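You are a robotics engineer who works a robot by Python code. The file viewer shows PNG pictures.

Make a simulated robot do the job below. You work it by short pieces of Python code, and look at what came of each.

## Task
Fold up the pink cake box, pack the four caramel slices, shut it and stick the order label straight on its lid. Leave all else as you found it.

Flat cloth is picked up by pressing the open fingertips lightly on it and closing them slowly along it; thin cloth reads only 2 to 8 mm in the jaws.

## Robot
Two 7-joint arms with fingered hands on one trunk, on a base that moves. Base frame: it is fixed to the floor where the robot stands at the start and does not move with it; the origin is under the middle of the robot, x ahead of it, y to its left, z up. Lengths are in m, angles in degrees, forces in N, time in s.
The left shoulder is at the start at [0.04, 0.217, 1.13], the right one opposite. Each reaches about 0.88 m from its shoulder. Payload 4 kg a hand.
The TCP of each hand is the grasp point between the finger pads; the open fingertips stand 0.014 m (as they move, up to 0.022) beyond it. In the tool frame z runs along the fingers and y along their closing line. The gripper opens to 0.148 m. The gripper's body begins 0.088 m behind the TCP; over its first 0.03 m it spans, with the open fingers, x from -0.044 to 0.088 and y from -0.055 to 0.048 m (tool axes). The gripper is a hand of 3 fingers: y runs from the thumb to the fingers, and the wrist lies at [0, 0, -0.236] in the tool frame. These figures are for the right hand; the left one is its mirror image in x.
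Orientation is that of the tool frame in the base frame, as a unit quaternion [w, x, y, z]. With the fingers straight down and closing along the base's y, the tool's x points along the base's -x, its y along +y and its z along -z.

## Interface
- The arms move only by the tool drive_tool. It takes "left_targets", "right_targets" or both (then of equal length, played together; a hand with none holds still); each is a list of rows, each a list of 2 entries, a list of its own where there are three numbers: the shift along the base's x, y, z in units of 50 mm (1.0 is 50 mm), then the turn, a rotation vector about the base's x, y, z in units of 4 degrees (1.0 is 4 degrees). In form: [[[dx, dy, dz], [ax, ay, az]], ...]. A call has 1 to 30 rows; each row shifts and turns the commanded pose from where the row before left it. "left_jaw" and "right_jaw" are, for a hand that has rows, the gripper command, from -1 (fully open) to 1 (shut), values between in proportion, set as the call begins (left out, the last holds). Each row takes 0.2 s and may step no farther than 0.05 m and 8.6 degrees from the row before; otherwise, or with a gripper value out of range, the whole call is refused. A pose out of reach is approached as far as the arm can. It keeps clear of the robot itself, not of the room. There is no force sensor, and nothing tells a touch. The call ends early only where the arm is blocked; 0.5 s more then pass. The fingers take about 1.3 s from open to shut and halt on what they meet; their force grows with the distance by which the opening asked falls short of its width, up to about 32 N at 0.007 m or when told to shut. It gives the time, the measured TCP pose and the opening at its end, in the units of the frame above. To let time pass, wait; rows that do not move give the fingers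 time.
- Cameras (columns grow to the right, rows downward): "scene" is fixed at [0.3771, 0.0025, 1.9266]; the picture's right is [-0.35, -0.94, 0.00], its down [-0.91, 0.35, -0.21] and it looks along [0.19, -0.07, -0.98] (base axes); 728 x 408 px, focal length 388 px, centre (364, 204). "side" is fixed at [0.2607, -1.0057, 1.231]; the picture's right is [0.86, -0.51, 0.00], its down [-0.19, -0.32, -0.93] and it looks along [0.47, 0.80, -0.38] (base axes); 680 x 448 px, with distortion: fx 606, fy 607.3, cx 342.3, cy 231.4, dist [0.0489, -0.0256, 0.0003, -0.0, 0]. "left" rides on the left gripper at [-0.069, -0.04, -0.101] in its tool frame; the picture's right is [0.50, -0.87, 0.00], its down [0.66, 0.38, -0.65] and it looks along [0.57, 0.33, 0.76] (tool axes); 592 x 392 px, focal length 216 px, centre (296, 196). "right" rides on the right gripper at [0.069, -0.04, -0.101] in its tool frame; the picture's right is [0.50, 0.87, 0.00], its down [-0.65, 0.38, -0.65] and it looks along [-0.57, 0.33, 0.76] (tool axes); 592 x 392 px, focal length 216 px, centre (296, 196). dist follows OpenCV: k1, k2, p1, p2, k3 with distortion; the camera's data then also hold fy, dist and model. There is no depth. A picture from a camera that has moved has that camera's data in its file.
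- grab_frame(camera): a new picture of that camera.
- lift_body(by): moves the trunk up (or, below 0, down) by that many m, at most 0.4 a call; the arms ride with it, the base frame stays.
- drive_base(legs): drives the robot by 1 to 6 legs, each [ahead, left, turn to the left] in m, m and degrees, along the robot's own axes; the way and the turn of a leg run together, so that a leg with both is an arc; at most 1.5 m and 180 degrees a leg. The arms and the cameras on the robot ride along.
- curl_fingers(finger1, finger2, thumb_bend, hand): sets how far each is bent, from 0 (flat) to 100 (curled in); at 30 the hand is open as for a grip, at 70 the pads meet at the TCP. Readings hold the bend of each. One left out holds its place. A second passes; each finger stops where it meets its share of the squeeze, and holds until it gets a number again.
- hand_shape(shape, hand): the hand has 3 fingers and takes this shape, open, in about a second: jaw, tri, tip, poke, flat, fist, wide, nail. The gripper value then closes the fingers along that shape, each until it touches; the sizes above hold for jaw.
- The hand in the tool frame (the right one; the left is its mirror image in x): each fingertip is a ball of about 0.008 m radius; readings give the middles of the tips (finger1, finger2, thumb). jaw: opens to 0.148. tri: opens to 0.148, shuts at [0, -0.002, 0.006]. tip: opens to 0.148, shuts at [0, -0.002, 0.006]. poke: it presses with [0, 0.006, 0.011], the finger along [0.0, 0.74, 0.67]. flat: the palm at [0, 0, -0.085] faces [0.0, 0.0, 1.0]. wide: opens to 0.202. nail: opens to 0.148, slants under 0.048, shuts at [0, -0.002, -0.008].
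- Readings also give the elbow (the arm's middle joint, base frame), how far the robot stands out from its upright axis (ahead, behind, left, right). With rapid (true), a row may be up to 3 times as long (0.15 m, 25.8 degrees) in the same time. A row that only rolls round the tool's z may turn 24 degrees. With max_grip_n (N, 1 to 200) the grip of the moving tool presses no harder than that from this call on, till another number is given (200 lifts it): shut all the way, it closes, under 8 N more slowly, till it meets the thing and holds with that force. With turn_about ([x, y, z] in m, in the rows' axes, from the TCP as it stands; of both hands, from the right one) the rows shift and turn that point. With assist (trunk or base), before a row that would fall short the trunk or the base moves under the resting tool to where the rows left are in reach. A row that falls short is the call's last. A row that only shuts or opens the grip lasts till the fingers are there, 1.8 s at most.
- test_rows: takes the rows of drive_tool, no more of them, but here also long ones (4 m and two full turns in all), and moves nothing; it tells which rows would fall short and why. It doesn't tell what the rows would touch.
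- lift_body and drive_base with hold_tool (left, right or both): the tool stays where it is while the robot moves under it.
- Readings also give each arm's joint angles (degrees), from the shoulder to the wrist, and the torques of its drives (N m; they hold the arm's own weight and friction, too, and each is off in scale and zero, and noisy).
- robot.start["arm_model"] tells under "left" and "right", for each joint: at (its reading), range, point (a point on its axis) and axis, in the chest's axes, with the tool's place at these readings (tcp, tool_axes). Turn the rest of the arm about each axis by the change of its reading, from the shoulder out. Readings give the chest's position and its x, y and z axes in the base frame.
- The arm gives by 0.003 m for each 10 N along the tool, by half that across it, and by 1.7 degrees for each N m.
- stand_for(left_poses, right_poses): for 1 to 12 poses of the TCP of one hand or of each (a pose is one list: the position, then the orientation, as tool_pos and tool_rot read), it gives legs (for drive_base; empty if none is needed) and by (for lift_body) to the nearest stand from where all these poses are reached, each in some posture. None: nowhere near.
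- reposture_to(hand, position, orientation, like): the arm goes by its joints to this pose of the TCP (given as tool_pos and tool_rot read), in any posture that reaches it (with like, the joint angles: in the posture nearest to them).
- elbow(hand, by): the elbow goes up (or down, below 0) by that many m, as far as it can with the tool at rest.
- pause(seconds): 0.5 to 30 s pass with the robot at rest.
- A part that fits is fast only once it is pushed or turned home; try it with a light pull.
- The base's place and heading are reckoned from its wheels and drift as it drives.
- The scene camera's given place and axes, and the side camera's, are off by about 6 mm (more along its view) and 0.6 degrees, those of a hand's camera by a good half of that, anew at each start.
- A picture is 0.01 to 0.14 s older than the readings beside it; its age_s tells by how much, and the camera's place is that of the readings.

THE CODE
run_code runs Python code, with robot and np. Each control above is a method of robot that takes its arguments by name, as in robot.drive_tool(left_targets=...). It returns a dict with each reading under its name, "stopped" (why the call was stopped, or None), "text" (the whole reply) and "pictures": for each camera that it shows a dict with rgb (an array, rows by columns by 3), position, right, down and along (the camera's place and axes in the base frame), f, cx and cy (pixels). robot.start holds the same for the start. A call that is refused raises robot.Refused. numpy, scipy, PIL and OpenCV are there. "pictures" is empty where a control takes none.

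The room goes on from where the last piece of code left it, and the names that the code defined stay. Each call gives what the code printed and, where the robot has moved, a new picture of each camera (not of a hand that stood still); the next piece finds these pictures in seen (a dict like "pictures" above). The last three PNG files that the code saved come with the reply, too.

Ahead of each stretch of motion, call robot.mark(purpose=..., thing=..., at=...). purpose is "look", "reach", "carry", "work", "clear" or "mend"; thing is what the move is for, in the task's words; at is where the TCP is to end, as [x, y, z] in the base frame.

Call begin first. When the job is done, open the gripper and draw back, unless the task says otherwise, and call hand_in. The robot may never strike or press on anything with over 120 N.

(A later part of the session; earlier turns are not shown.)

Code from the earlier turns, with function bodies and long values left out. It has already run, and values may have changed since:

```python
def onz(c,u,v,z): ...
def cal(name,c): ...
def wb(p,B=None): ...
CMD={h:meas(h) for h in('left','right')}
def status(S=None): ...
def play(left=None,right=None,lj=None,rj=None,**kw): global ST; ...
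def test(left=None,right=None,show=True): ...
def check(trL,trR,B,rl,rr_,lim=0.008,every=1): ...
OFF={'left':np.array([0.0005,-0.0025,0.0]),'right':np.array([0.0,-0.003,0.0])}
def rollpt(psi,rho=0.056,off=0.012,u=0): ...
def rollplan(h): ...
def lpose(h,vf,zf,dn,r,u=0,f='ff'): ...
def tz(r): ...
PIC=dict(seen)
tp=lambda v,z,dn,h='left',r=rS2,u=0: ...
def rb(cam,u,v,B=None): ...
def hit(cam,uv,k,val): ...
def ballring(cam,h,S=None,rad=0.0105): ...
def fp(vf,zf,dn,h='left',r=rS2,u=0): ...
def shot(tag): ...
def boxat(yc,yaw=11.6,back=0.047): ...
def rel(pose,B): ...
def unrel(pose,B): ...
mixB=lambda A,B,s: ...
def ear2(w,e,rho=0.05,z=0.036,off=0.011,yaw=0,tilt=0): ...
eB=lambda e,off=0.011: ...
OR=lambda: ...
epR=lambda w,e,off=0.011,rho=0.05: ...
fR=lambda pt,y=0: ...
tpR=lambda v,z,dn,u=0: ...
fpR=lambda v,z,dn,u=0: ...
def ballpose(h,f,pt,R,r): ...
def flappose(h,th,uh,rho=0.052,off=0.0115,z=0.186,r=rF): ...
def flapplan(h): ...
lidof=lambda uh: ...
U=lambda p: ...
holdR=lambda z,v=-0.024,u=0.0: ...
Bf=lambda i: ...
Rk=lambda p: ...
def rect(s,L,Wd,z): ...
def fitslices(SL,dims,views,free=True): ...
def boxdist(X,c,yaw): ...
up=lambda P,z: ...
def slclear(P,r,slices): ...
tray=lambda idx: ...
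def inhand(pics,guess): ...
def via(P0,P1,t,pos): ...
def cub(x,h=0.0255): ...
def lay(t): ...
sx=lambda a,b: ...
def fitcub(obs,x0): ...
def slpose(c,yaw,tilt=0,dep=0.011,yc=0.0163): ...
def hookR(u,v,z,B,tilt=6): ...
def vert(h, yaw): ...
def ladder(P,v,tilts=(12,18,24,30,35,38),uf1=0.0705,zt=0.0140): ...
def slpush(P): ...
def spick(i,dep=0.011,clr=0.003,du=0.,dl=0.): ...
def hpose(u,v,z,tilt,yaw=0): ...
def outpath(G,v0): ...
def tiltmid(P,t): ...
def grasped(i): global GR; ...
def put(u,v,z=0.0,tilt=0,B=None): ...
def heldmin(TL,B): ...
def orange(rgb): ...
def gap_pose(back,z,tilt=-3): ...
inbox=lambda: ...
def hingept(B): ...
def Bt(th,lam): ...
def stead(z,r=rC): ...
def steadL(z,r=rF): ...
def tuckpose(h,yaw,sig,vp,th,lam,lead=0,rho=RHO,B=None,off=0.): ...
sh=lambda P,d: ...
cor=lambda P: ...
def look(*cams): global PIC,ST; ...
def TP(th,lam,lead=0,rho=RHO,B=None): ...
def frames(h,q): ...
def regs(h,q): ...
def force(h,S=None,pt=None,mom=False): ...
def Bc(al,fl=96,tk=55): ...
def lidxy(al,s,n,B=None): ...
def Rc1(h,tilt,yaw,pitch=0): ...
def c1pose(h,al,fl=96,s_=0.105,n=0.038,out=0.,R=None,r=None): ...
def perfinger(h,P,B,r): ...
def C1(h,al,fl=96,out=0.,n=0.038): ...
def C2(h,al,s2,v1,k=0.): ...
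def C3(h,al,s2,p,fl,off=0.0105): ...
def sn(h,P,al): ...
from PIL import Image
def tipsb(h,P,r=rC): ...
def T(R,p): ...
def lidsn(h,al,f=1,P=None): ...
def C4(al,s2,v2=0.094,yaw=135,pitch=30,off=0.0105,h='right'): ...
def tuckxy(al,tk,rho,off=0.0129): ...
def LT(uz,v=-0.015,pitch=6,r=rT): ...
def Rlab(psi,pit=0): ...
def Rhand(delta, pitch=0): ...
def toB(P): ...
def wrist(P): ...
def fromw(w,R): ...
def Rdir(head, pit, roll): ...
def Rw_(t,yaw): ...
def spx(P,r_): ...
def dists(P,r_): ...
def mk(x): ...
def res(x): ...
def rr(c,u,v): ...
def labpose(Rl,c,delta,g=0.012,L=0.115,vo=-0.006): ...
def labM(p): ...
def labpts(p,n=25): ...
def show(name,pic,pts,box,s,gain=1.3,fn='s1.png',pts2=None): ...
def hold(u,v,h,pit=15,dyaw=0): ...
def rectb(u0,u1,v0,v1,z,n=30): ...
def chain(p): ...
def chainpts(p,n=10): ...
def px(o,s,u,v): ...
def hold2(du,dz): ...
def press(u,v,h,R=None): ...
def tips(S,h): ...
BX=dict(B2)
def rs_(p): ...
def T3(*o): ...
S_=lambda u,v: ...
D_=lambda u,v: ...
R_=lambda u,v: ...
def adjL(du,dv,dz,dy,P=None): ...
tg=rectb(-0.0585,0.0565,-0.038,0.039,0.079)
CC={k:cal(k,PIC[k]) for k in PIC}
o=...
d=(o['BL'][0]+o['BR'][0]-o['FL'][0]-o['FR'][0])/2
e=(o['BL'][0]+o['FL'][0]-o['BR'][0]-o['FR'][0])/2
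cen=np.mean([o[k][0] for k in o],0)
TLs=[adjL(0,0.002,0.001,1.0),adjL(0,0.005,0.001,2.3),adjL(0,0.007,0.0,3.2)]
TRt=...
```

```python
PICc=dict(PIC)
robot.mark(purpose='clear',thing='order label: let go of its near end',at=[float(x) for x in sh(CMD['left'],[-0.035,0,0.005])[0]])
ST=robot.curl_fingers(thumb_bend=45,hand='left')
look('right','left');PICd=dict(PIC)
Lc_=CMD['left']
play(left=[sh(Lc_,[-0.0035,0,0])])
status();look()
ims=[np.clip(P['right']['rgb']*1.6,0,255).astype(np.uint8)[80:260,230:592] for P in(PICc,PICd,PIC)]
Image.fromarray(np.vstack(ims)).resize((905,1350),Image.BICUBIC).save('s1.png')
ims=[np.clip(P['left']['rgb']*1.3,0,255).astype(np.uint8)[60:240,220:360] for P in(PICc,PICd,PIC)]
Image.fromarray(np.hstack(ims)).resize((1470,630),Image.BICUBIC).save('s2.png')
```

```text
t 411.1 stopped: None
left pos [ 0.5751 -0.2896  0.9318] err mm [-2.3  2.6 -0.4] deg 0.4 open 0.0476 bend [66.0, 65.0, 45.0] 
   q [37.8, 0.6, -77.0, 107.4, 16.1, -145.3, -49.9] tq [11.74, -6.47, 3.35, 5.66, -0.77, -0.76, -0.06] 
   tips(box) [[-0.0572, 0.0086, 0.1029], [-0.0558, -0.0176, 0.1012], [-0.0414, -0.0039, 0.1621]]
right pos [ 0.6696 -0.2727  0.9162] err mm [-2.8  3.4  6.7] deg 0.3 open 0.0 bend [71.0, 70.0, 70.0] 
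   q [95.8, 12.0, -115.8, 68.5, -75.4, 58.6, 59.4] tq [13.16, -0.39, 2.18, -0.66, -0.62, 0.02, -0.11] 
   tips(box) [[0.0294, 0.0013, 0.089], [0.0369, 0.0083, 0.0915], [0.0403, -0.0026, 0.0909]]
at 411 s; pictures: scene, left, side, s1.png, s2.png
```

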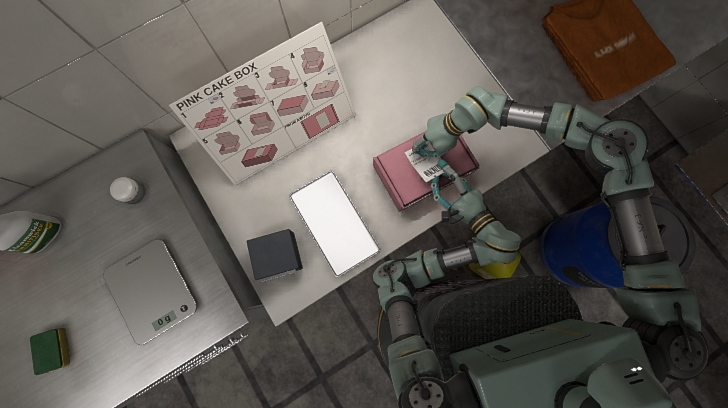

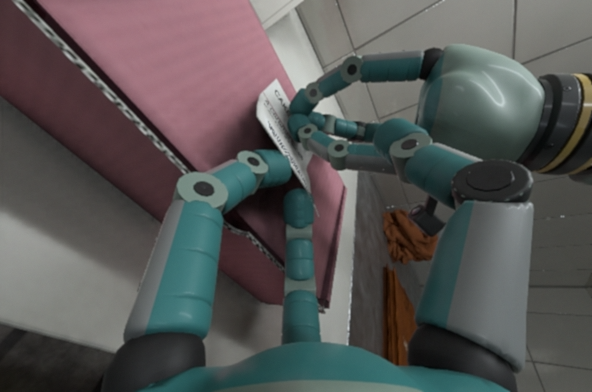

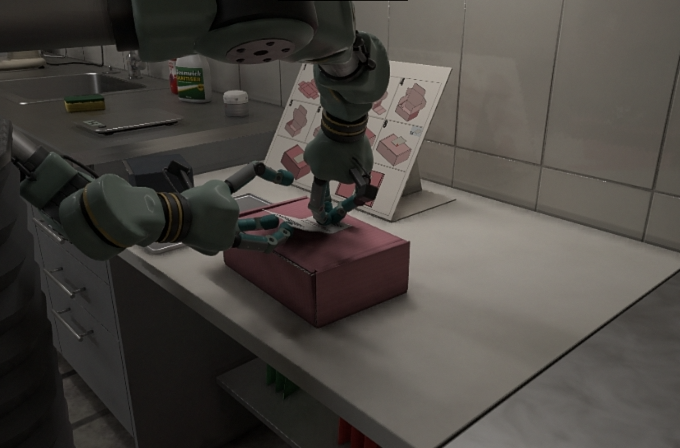

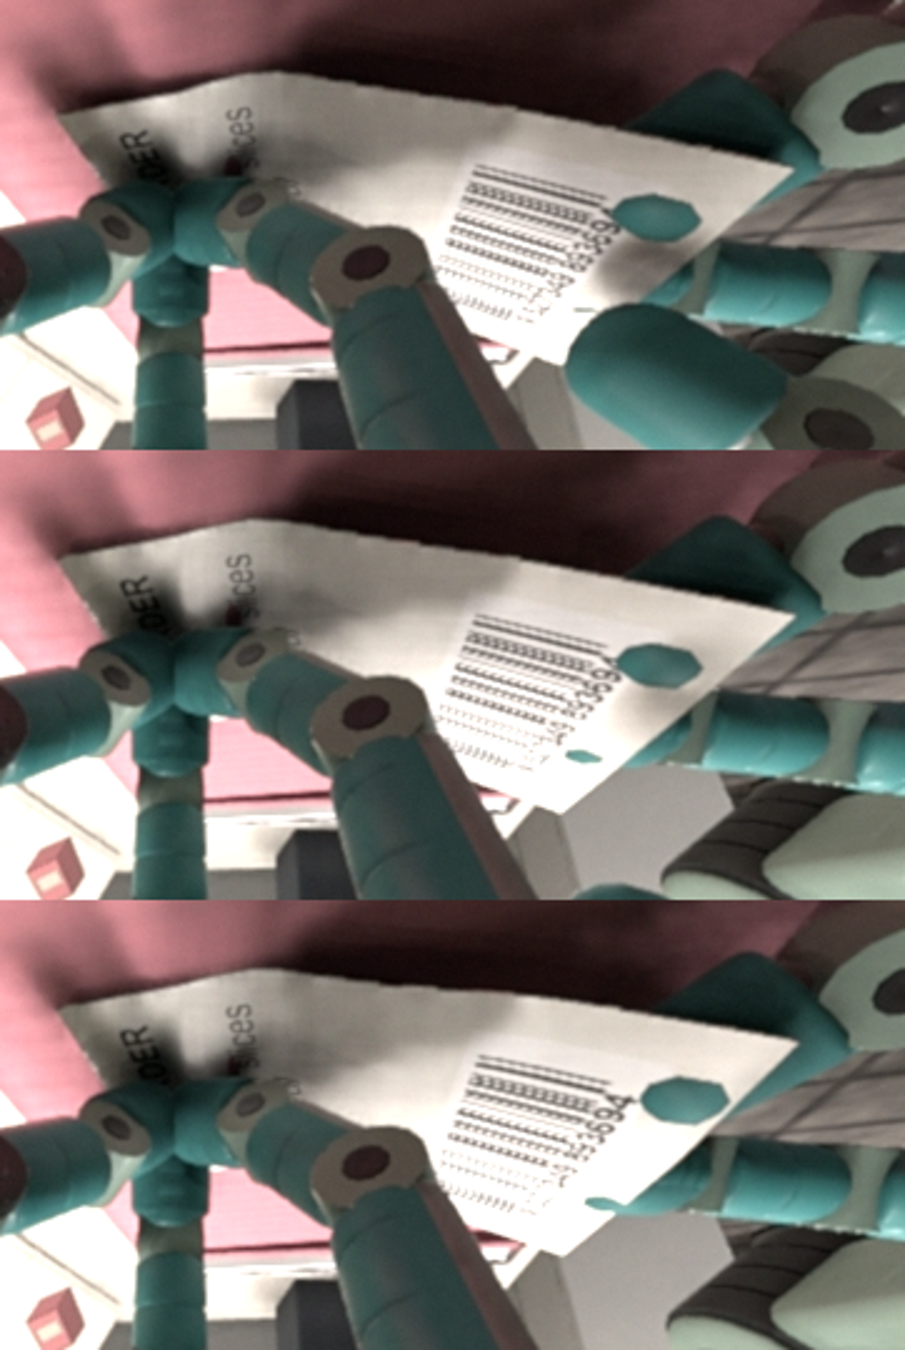

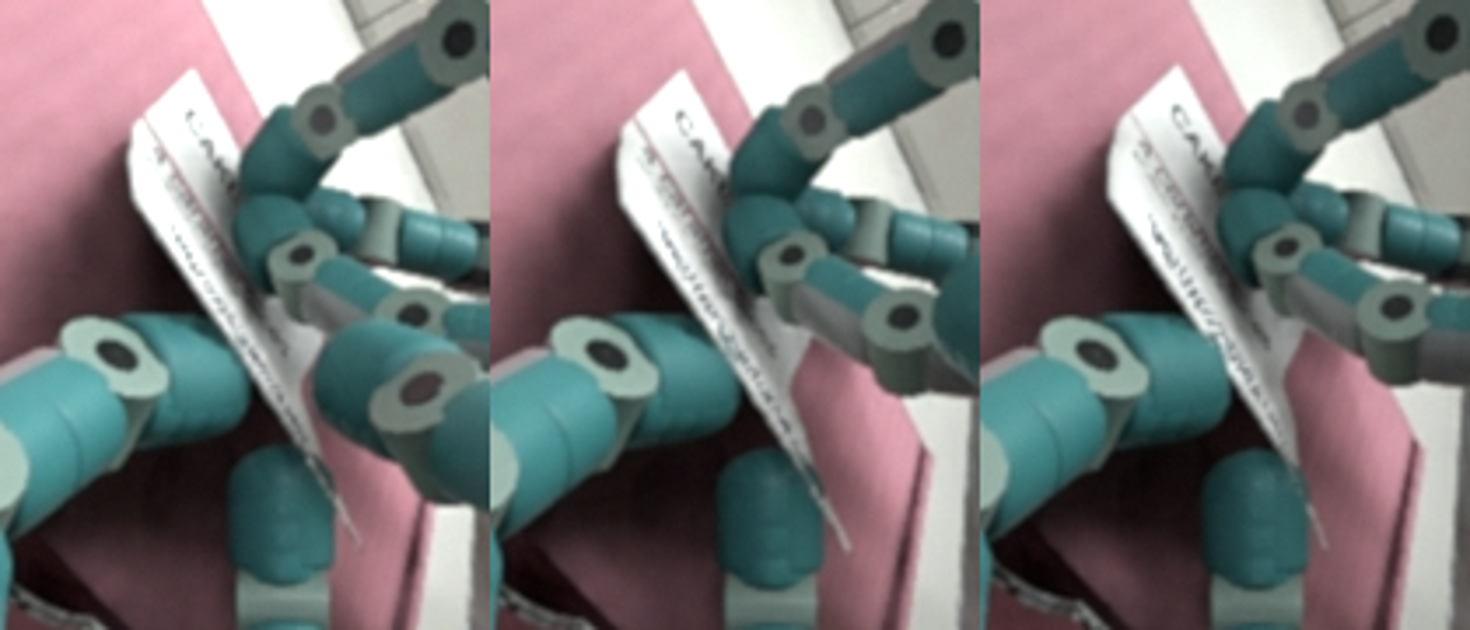

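```python
play(left=[sh(Lc_,[-0.008,0,0]),sh(Lc_,[-0.015,0,0])])
status();look()
show('scene',PIC['scene'],tg,(375,115,475,205),10,1.1,'s3.png')
show('side',PIC['side'],tg,(220,140,440,300),5,1.6,'s2.png')
show('right',PIC['right'],tg,(200,20,592,280),3,1.6,'s1.png')
```

```text
t 412.6 stopped: None
left pos [ 0.5643 -0.2921  0.9324] err mm [-1.7  1.6  0.2] deg 0.4 open 0.0475 bend [66.0, 66.0, 45.0] 
   q [36.3, 0.0, -77.0, 108.7, 15.3, -146.8, -50.1] tq [11.56, -5.09, 3.61, 4.6, -0.57, -0.68, -0.04] 
   tips(box) [[-0.0682, 0.0076, 0.1035], [-0.0669, -0.0186, 0.1026], [-0.0525, -0.0048, 0.1627]]
right pos [ 0.6696 -0.2727  0.9162] err mm [-2.8  3.4  6.7] deg 0.3 open 0.0 bend [71.0, 70.0, 70.0] 
   q [95.8, 11.9, -115.8, 68.4, -75.3, 58.6, 59.3] tq [13.69, -0.24, 1.1, -0.2, -0.64, 0.11, 0.01] 
   tips(box) [[0.0294, 0.0013, 0.089], [0.0369, 0.0083, 0.0915], [0.0403, -0.0026, 0.0909]]
at 413 s; pictures: scene, left, side, s3.png, s2.png, s1.png
```

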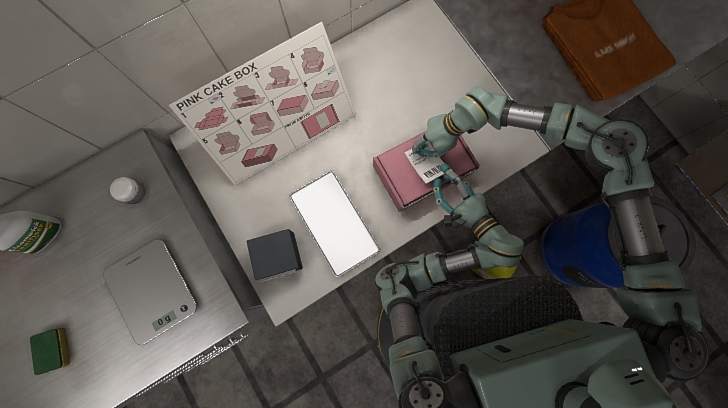

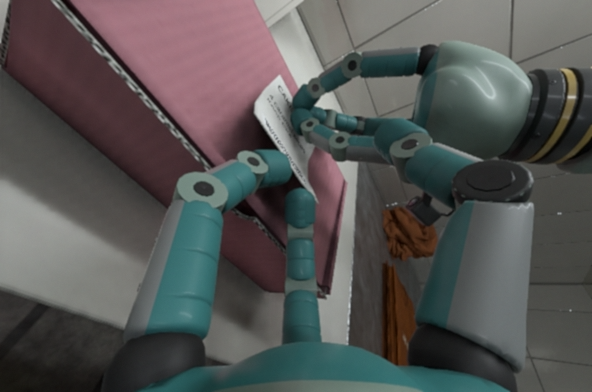

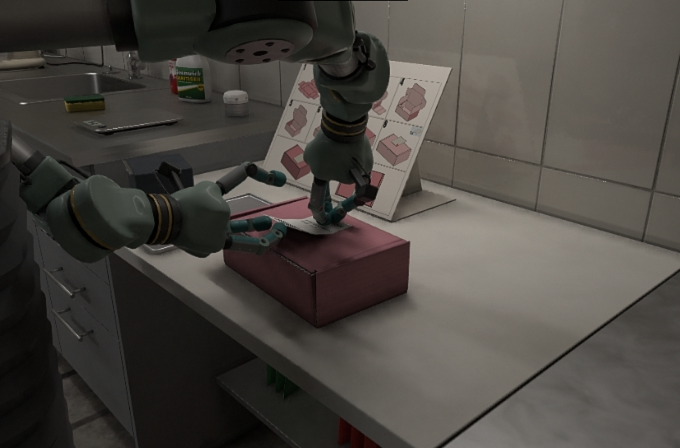

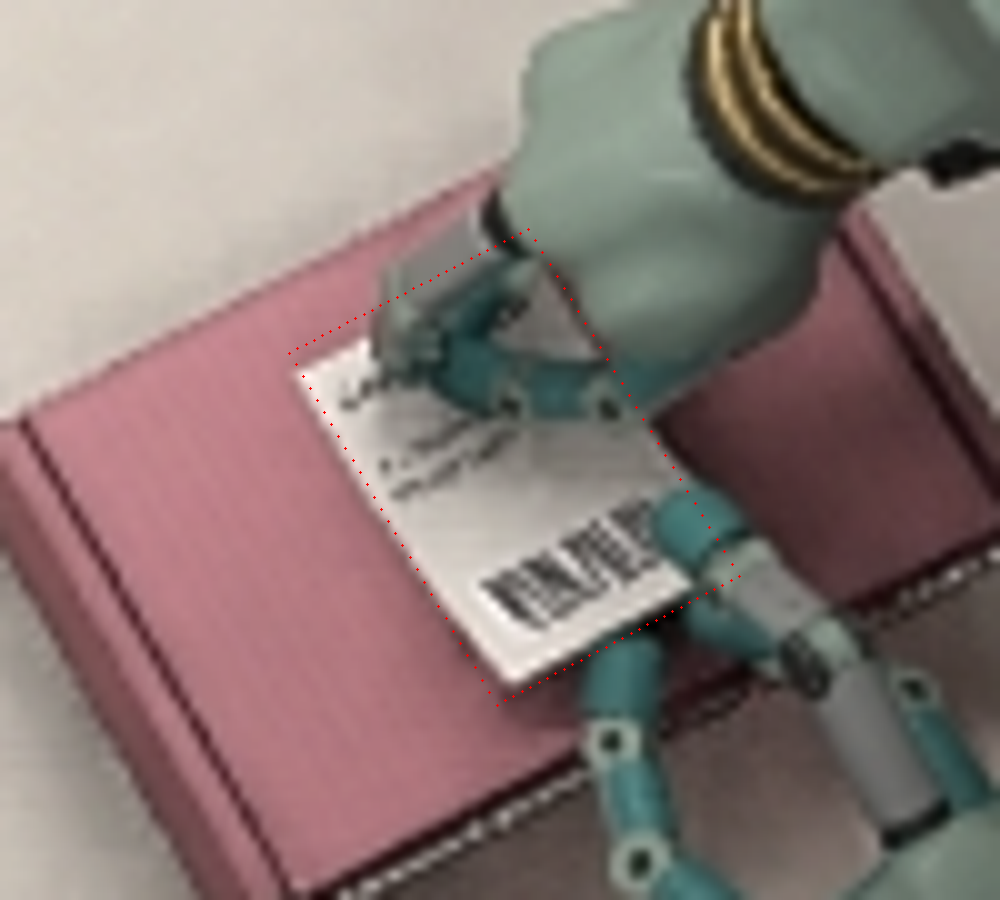

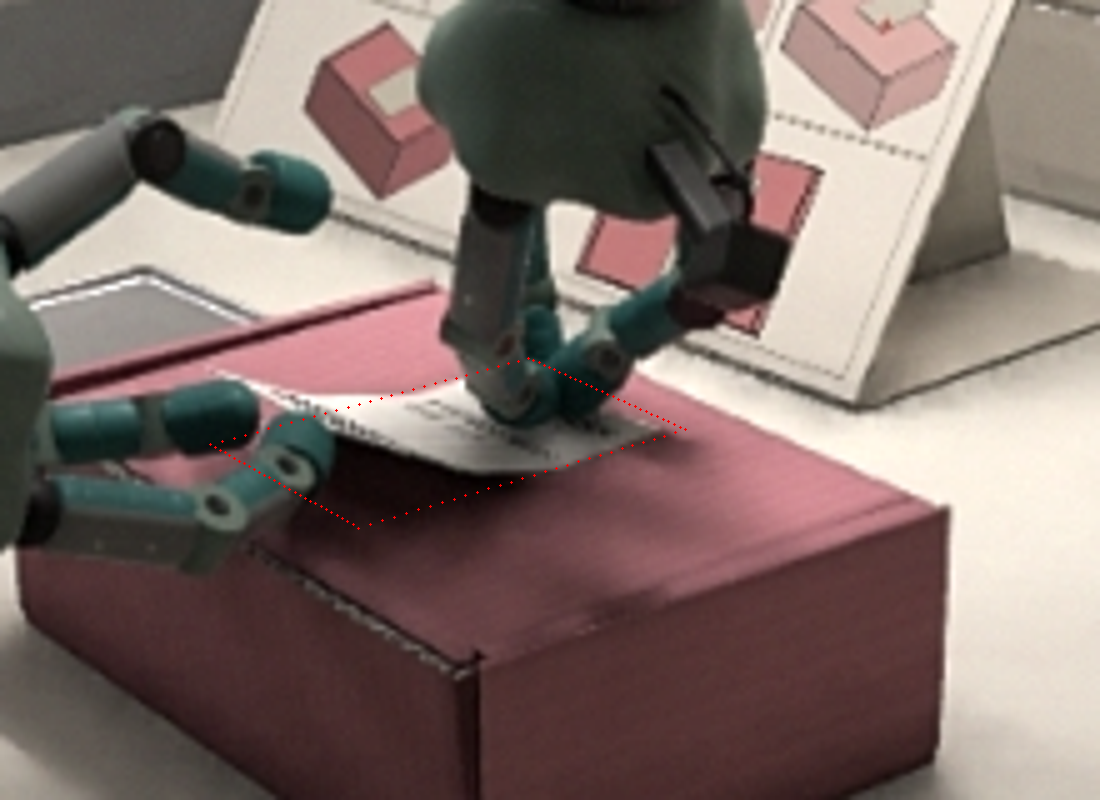

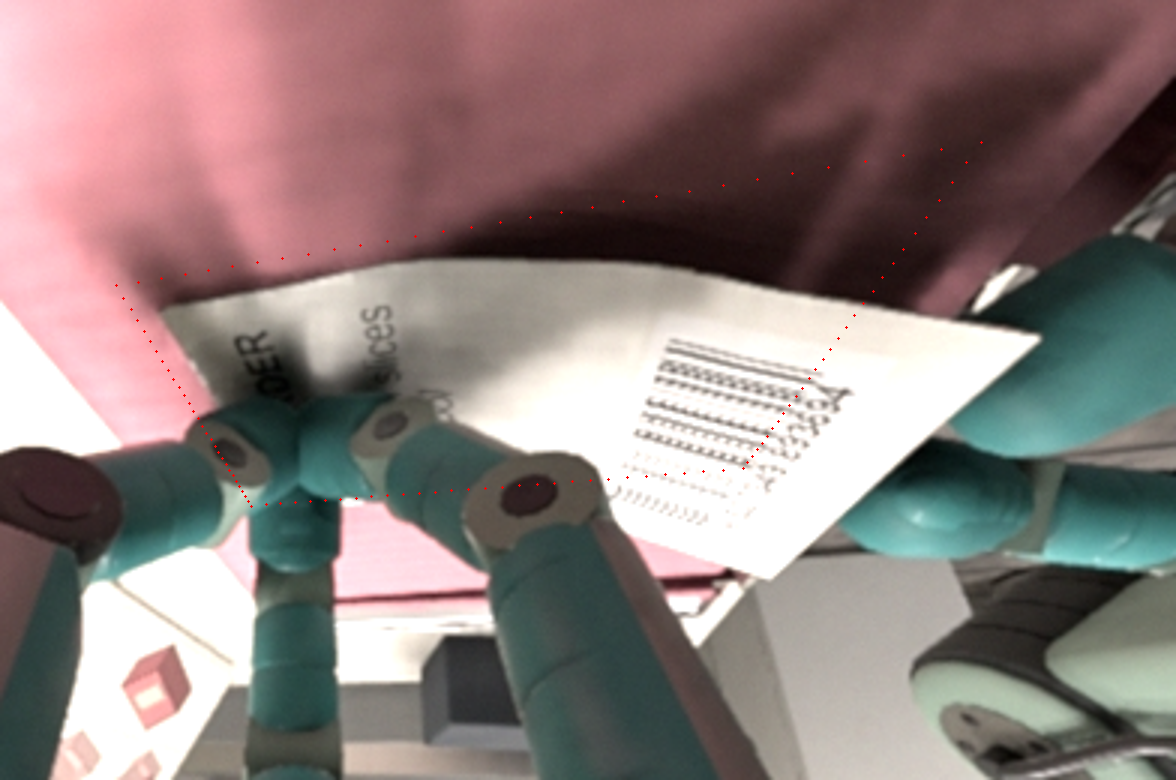

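```python
Lc_=CMD['left']
TLu=[adjL(-0.009,0,0,0),adjL(-0.018,0.004,0.002,-0.5),adjL(-0.024,0.022,0.010,-2),adjL(-0.022,0.055,0.024,-4),adjL(-0.012,0.09,0.038,-6),adjL(-0.003,0.115,0.046,-7)]
r=test(left=TLu)
check(TLu,None,BX,[0.0155,0.0155,0.055],0.008,0.004)
if 'every row' in r['text']:
    robot.mark(purpose='clear',thing='order label',at=[float(x) for x in TLu[-1][0]])
    play(left=TLu)
    status();look()
    show('scene',PIC['scene'],tg,(375,115,475,205),10,1.1,'s3.png')
    show('side',PIC['side'],tg,(220,140,440,300),5,1.6,'s2.png')
    show('right',PIC['right'],tg,(200,20,592,280),3,1.6,'s1.png')
```

```text
every row is in reach
left fingertips at the last pose, as now bent (base frame): [[0.548, -0.164, 0.97], [0.55, -0.191, 0.97], [0.565, -0.176, 1.03]]
N 6 ik 0.0002 0.0 [  37.   20.  -73.  136.   22. -147.  -57.] [  95.   12. -116.   66.  -75.   59.   58.]
t 414.4 stopped: None
left pos [ 0.5461 -0.1766  0.9801] err mm [-1.3  2.7  1.9] deg 0.3 open 0.0475 bend [66.0, 66.0, 45.0] 
   q [32.8, 18.5, -69.5, 137.8, 17.1, -143.3, -65.1] tq [10.53, -0.32, 3.15, 4.33, -0.59, -0.51, 0.01] 
   tips(box) [[-0.0692, 0.1239, 0.1529], [-0.071, 0.0979, 0.1502], [-0.0547, 0.1093, 0.2103]]
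right pos [ 0.6697 -0.2727  0.9162] err mm [-2.7  3.4  6.7] deg 0.3 open 0.0 bend [71.0, 70.0, 70.0] 
   q [95.9, 12.0, -115.8, 68.4, -75.3, 58.7, 59.3] tq [13.17, -0.33, 1.65, -0.22, -0.58, 0.08, -0.09] 
   tips(box) [[0.0295, 0.0013, 0.089], [0.037, 0.0083, 0.0915], [0.0404, -0.0026, 0.0909]]
at 414 s; pictures: scene, left, side, s3.png, s2.png, s1.png
```

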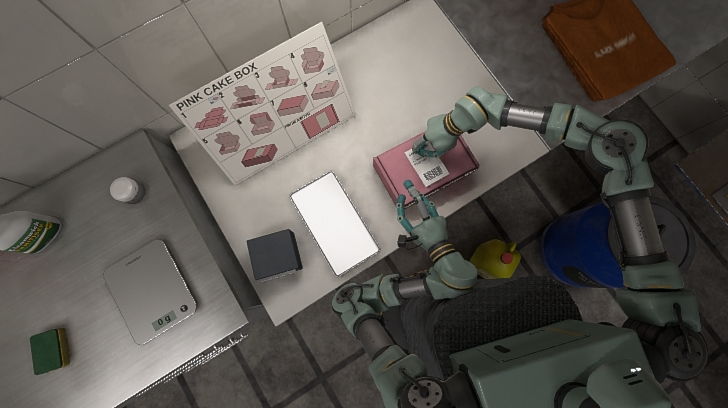

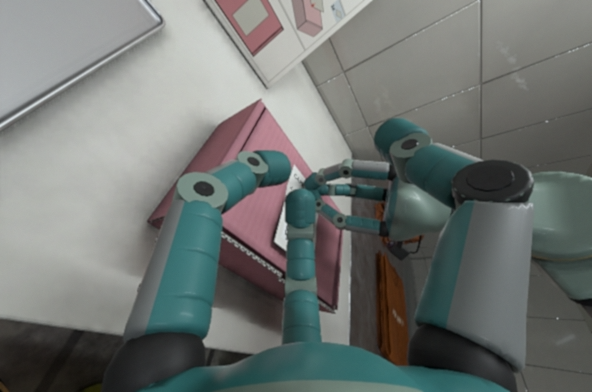

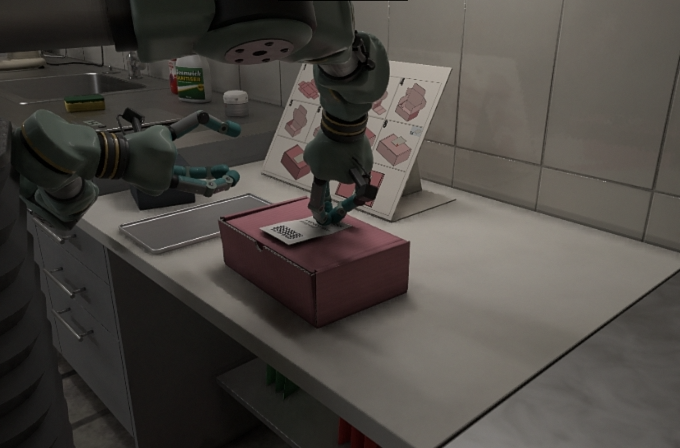

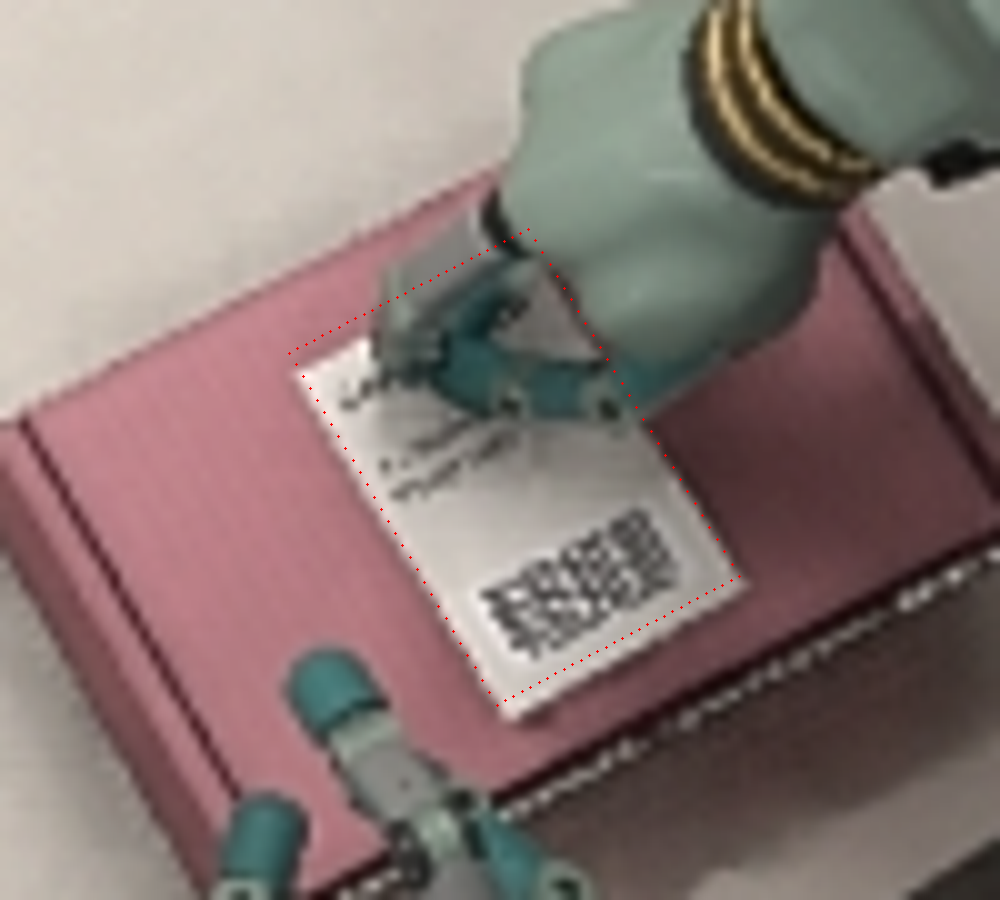

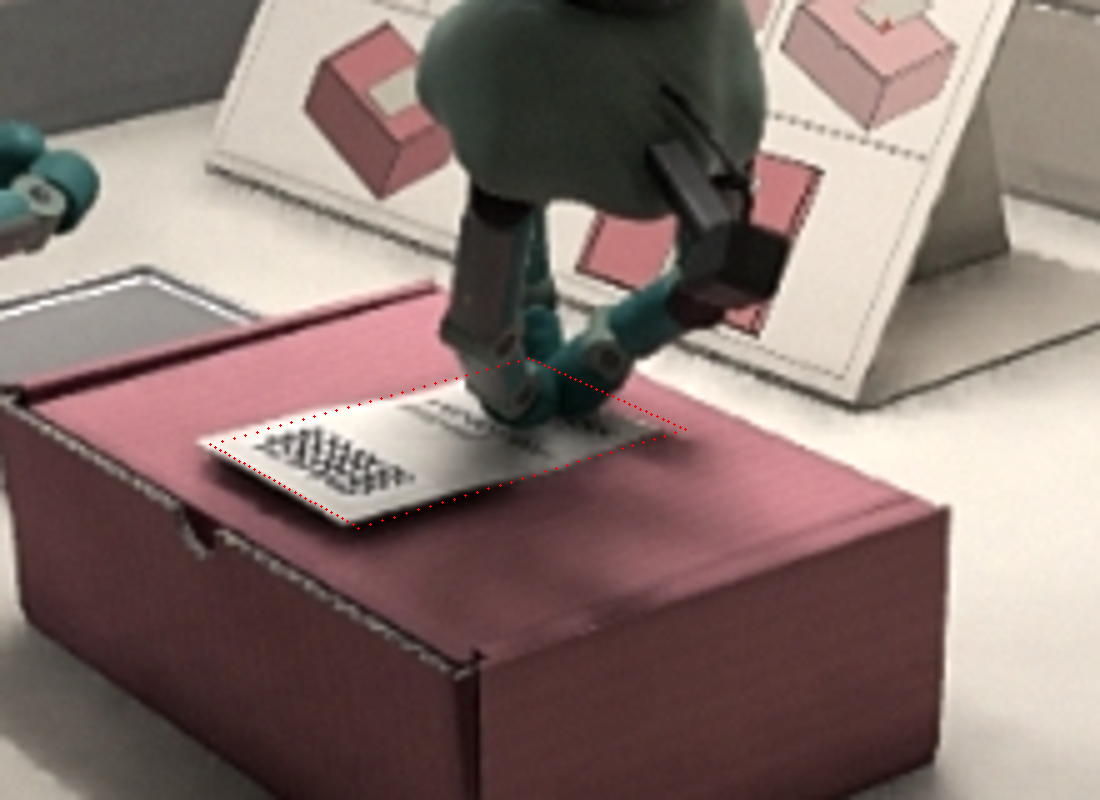

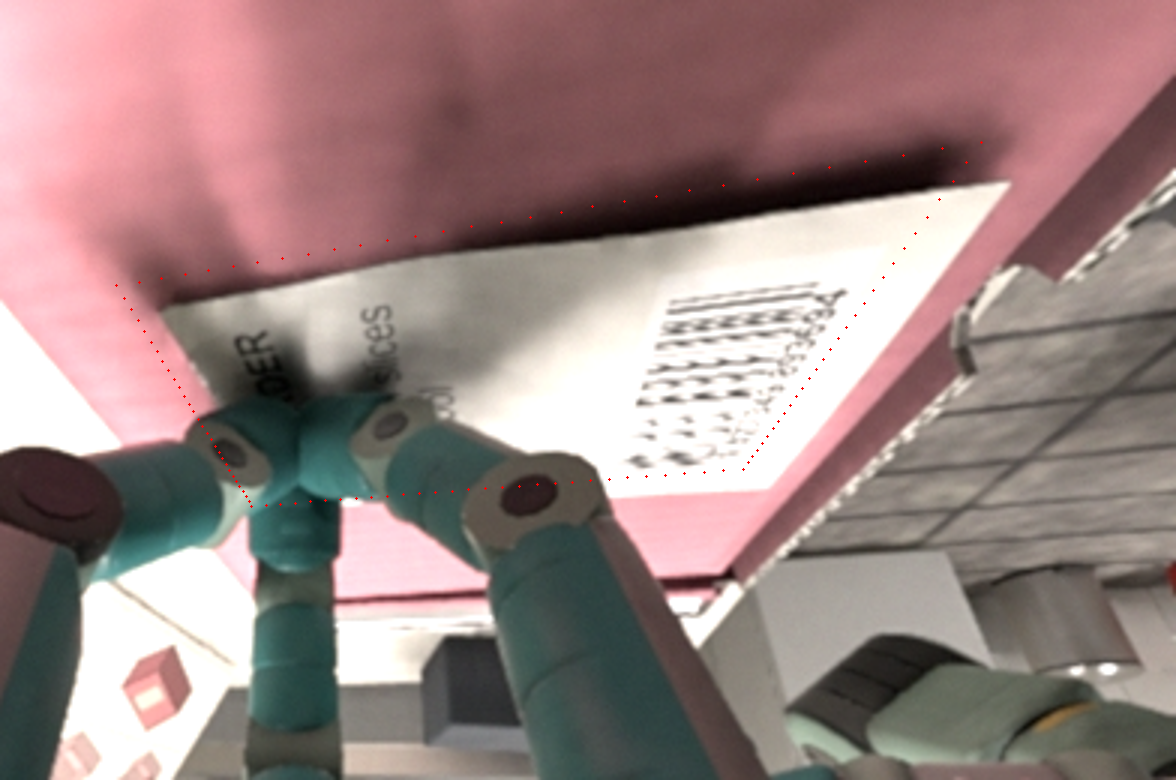

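```python
TRu=[press(0.028,0,0.001),press(0.024,0,0.011),press(0.008,0,0.016)]
robot.mark(purpose='work',thing='order label: press it on',at=[float(x) for x in press(-0.01,0,-0.006)[0]])
play(right=TRu)
status();look()
tg=rectb(-0.063,0.052,-0.038,0.039,0.078)
show('side',PIC['side'],None,(240,170,400,280),7,1.6,'s2.png')
show('right',PIC['right'],None,(160,20,552,280),3,1.6,'s1.png')
show('left',PIC['left'],None,(220,130,360,290),6,1.4,'s3.png')
```

```text
t 415.5 stopped: None
left pos [ 0.5469 -0.1774  0.9794] err mm [-0.5  1.9  1.2] deg 0.3 open 0.0475 bend [66.0, 66.0, 45.0] 
   q [32.7, 18.4, -69.5, 137.8, 16.9, -143.5, -65.0] tq [10.45, 0.31, 3.12, 4.3, -0.56, -0.54, -0.02] 
   tips(box) [[-0.0685, 0.123, 0.1522], [-0.0703, 0.097, 0.1495], [-0.054, 0.1084, 0.2096]]
right pos [ 0.6493 -0.2746  0.9339] err mm [-3.2  4.2  0.4] deg 0.2 open 0.0 bend [70.0, 70.0, 70.0] 
   q [99.2, 14.7, -116.4, 76.4, -76.7, 57.2, 65.1] tq [19.28, 0.57, 6.5, -0.95, 0.18, -0.04, -0.1] 
   tips(box) [[0.0087, 0.001, 0.1064], [0.0165, 0.0092, 0.1092], [0.0198, -0.0019, 0.1077]]
at 415 s; pictures: scene, right, side, s2.png, s1.png, s3.png
```

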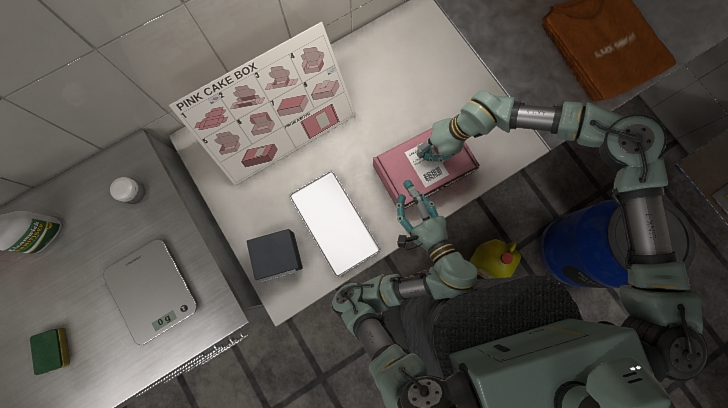

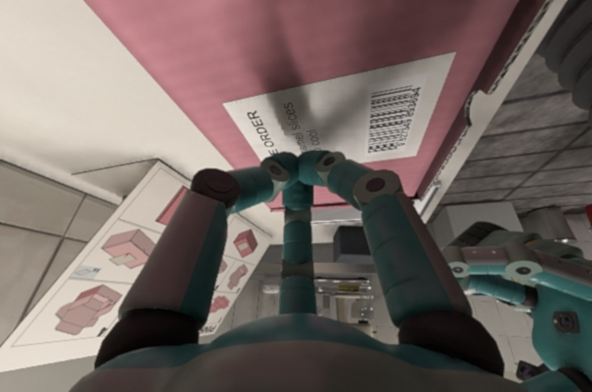

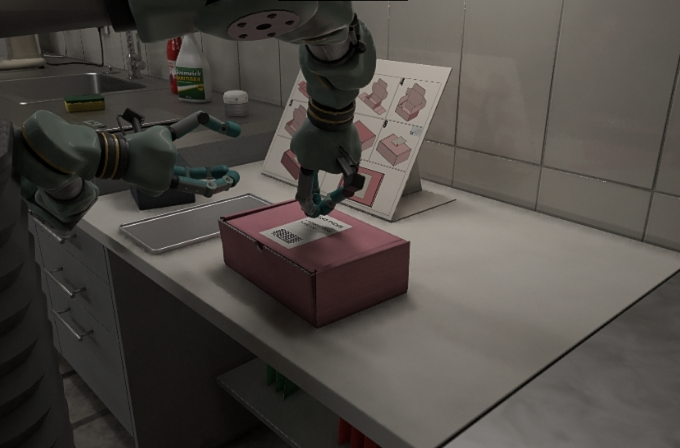

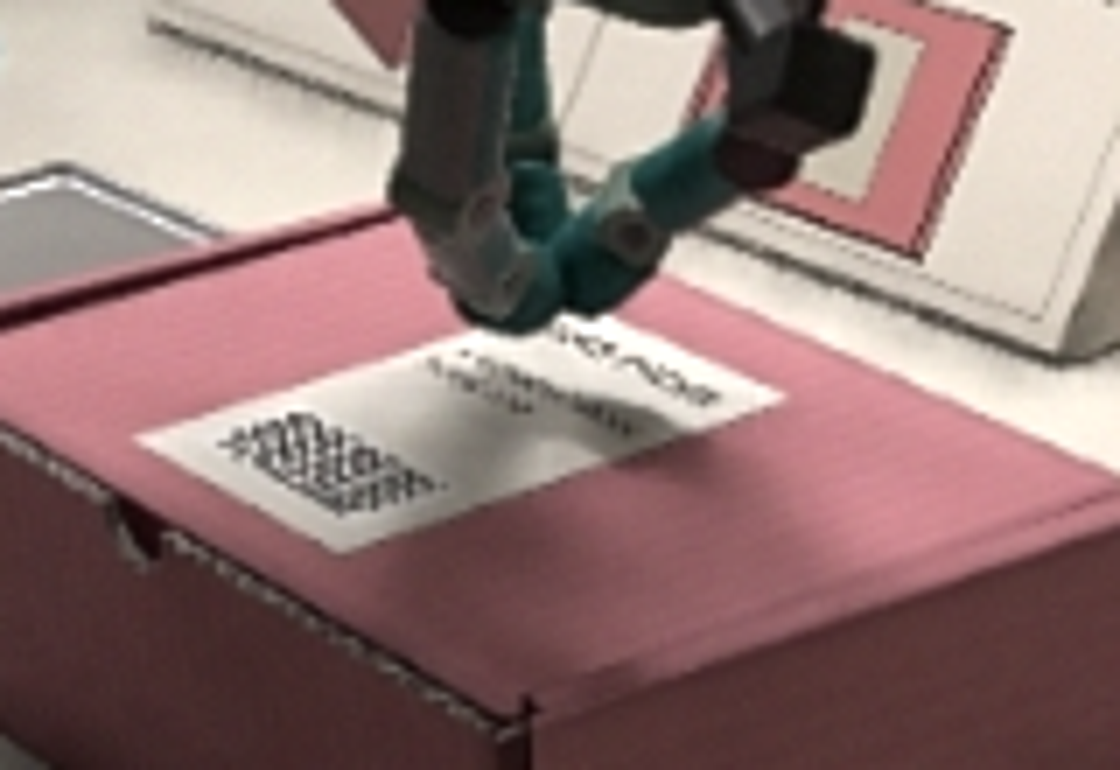

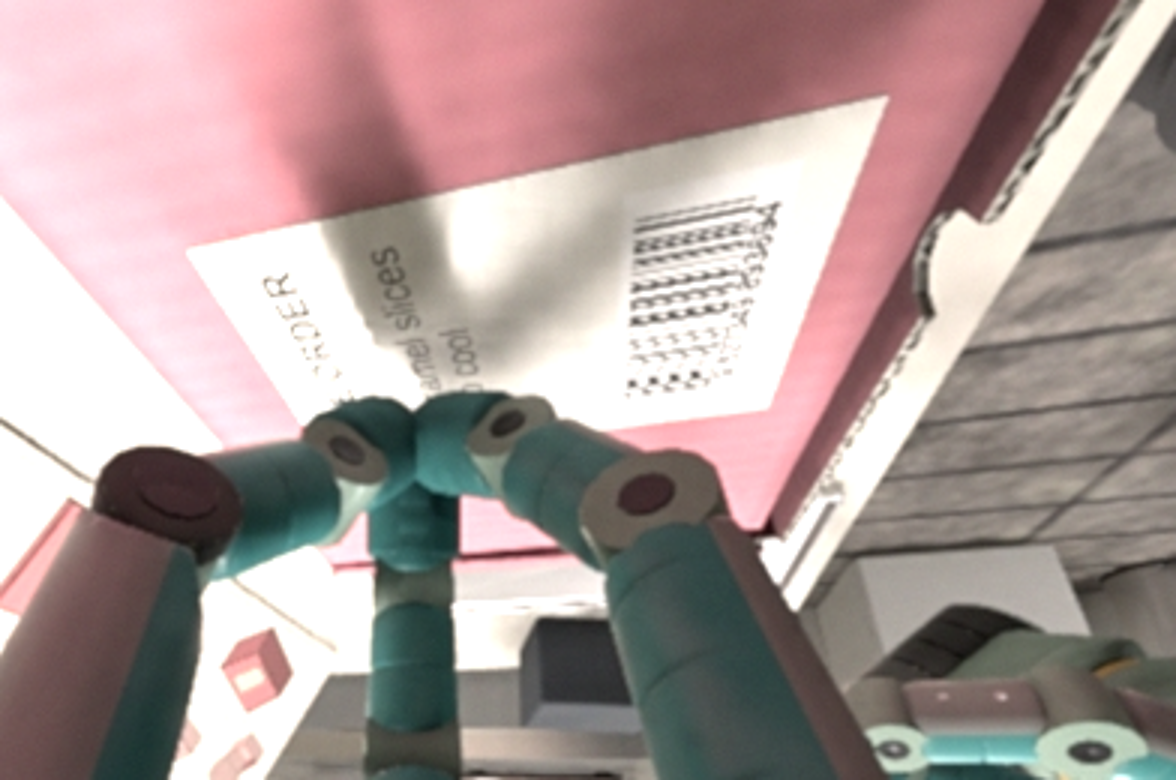

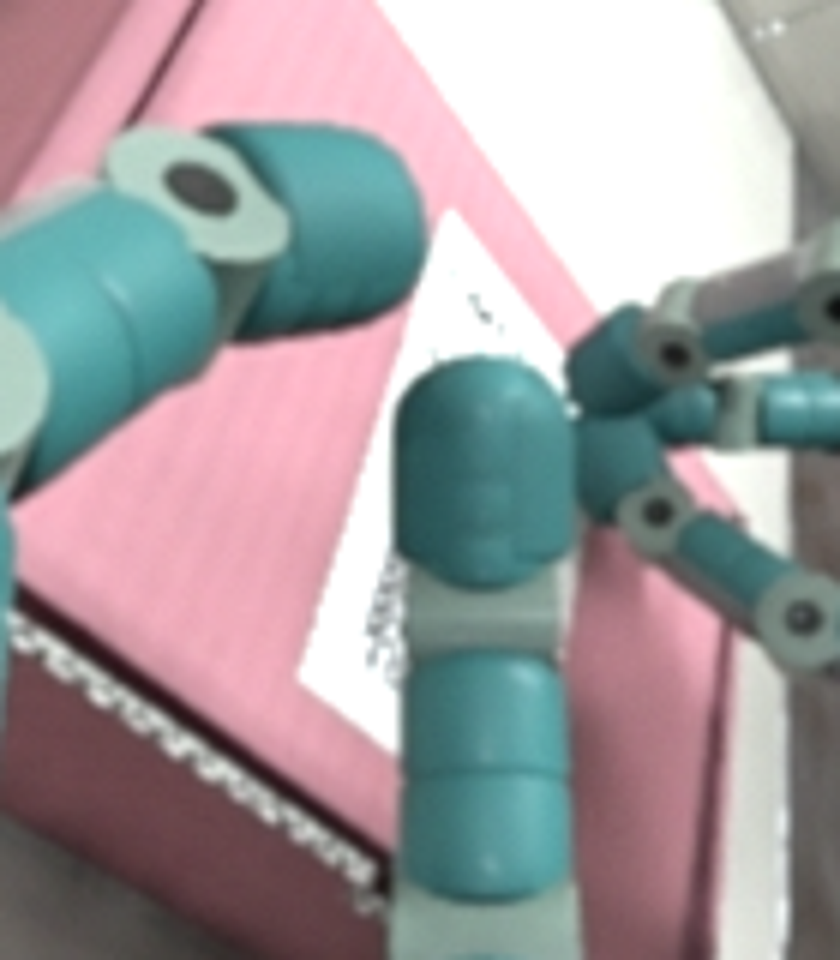

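```python
TRv=[press(-0.008,0,0.012),press(-0.014,0,0.003),press(-0.014,0,-0.004),press(-0.014,0,-0.008)]
play(right=TRv+[TRv[-1]])
status();look()
show('side',PIC['side'],None,(240,170,400,280),7,1.6,'s2.png')
show('right',PIC['right'],None,(130,20,522,280),3,1.6,'s1.png')
show('left',PIC['left'],None,(220,130,360,290),6,1.4,'s3.png')
```

```text
t 416.5 stopped: None
left pos [ 0.5458 -0.1778  0.9791] err mm [-1.6  1.5  0.9] deg 0.2 open 0.0475 bend [66.0, 66.0, 45.0] 
   q [32.7, 18.6, -69.8, 137.6, 16.7, -143.2, -64.8] tq [10.96, 0.18, 3.04, 4.13, -0.52, -0.55, -0.02] 
   tips(box) [[-0.0696, 0.1227, 0.1519], [-0.0714, 0.0967, 0.1492], [-0.0553, 0.1082, 0.2094]]
right pos [ 0.6279 -0.278   0.9154] err mm [-2.8  3.8  5.9] deg 0.4 open 0.0 bend [71.0, 70.0, 70.0] 
   q [99.0, 16.3, -119.0, 82.4, -78.2, 51.4, 70.8] tq [13.66, -0.54, 2.29, 0.17, -0.09, 0.66, -0.08] 
   tips(box) [[-0.0122, 0.0018, 0.0889], [-0.0051, 0.0087, 0.0907], [-0.0026, -0.0009, 0.0889]]
at 417 s; pictures: scene, right, side, s2.png, s1.png, s3.png
```

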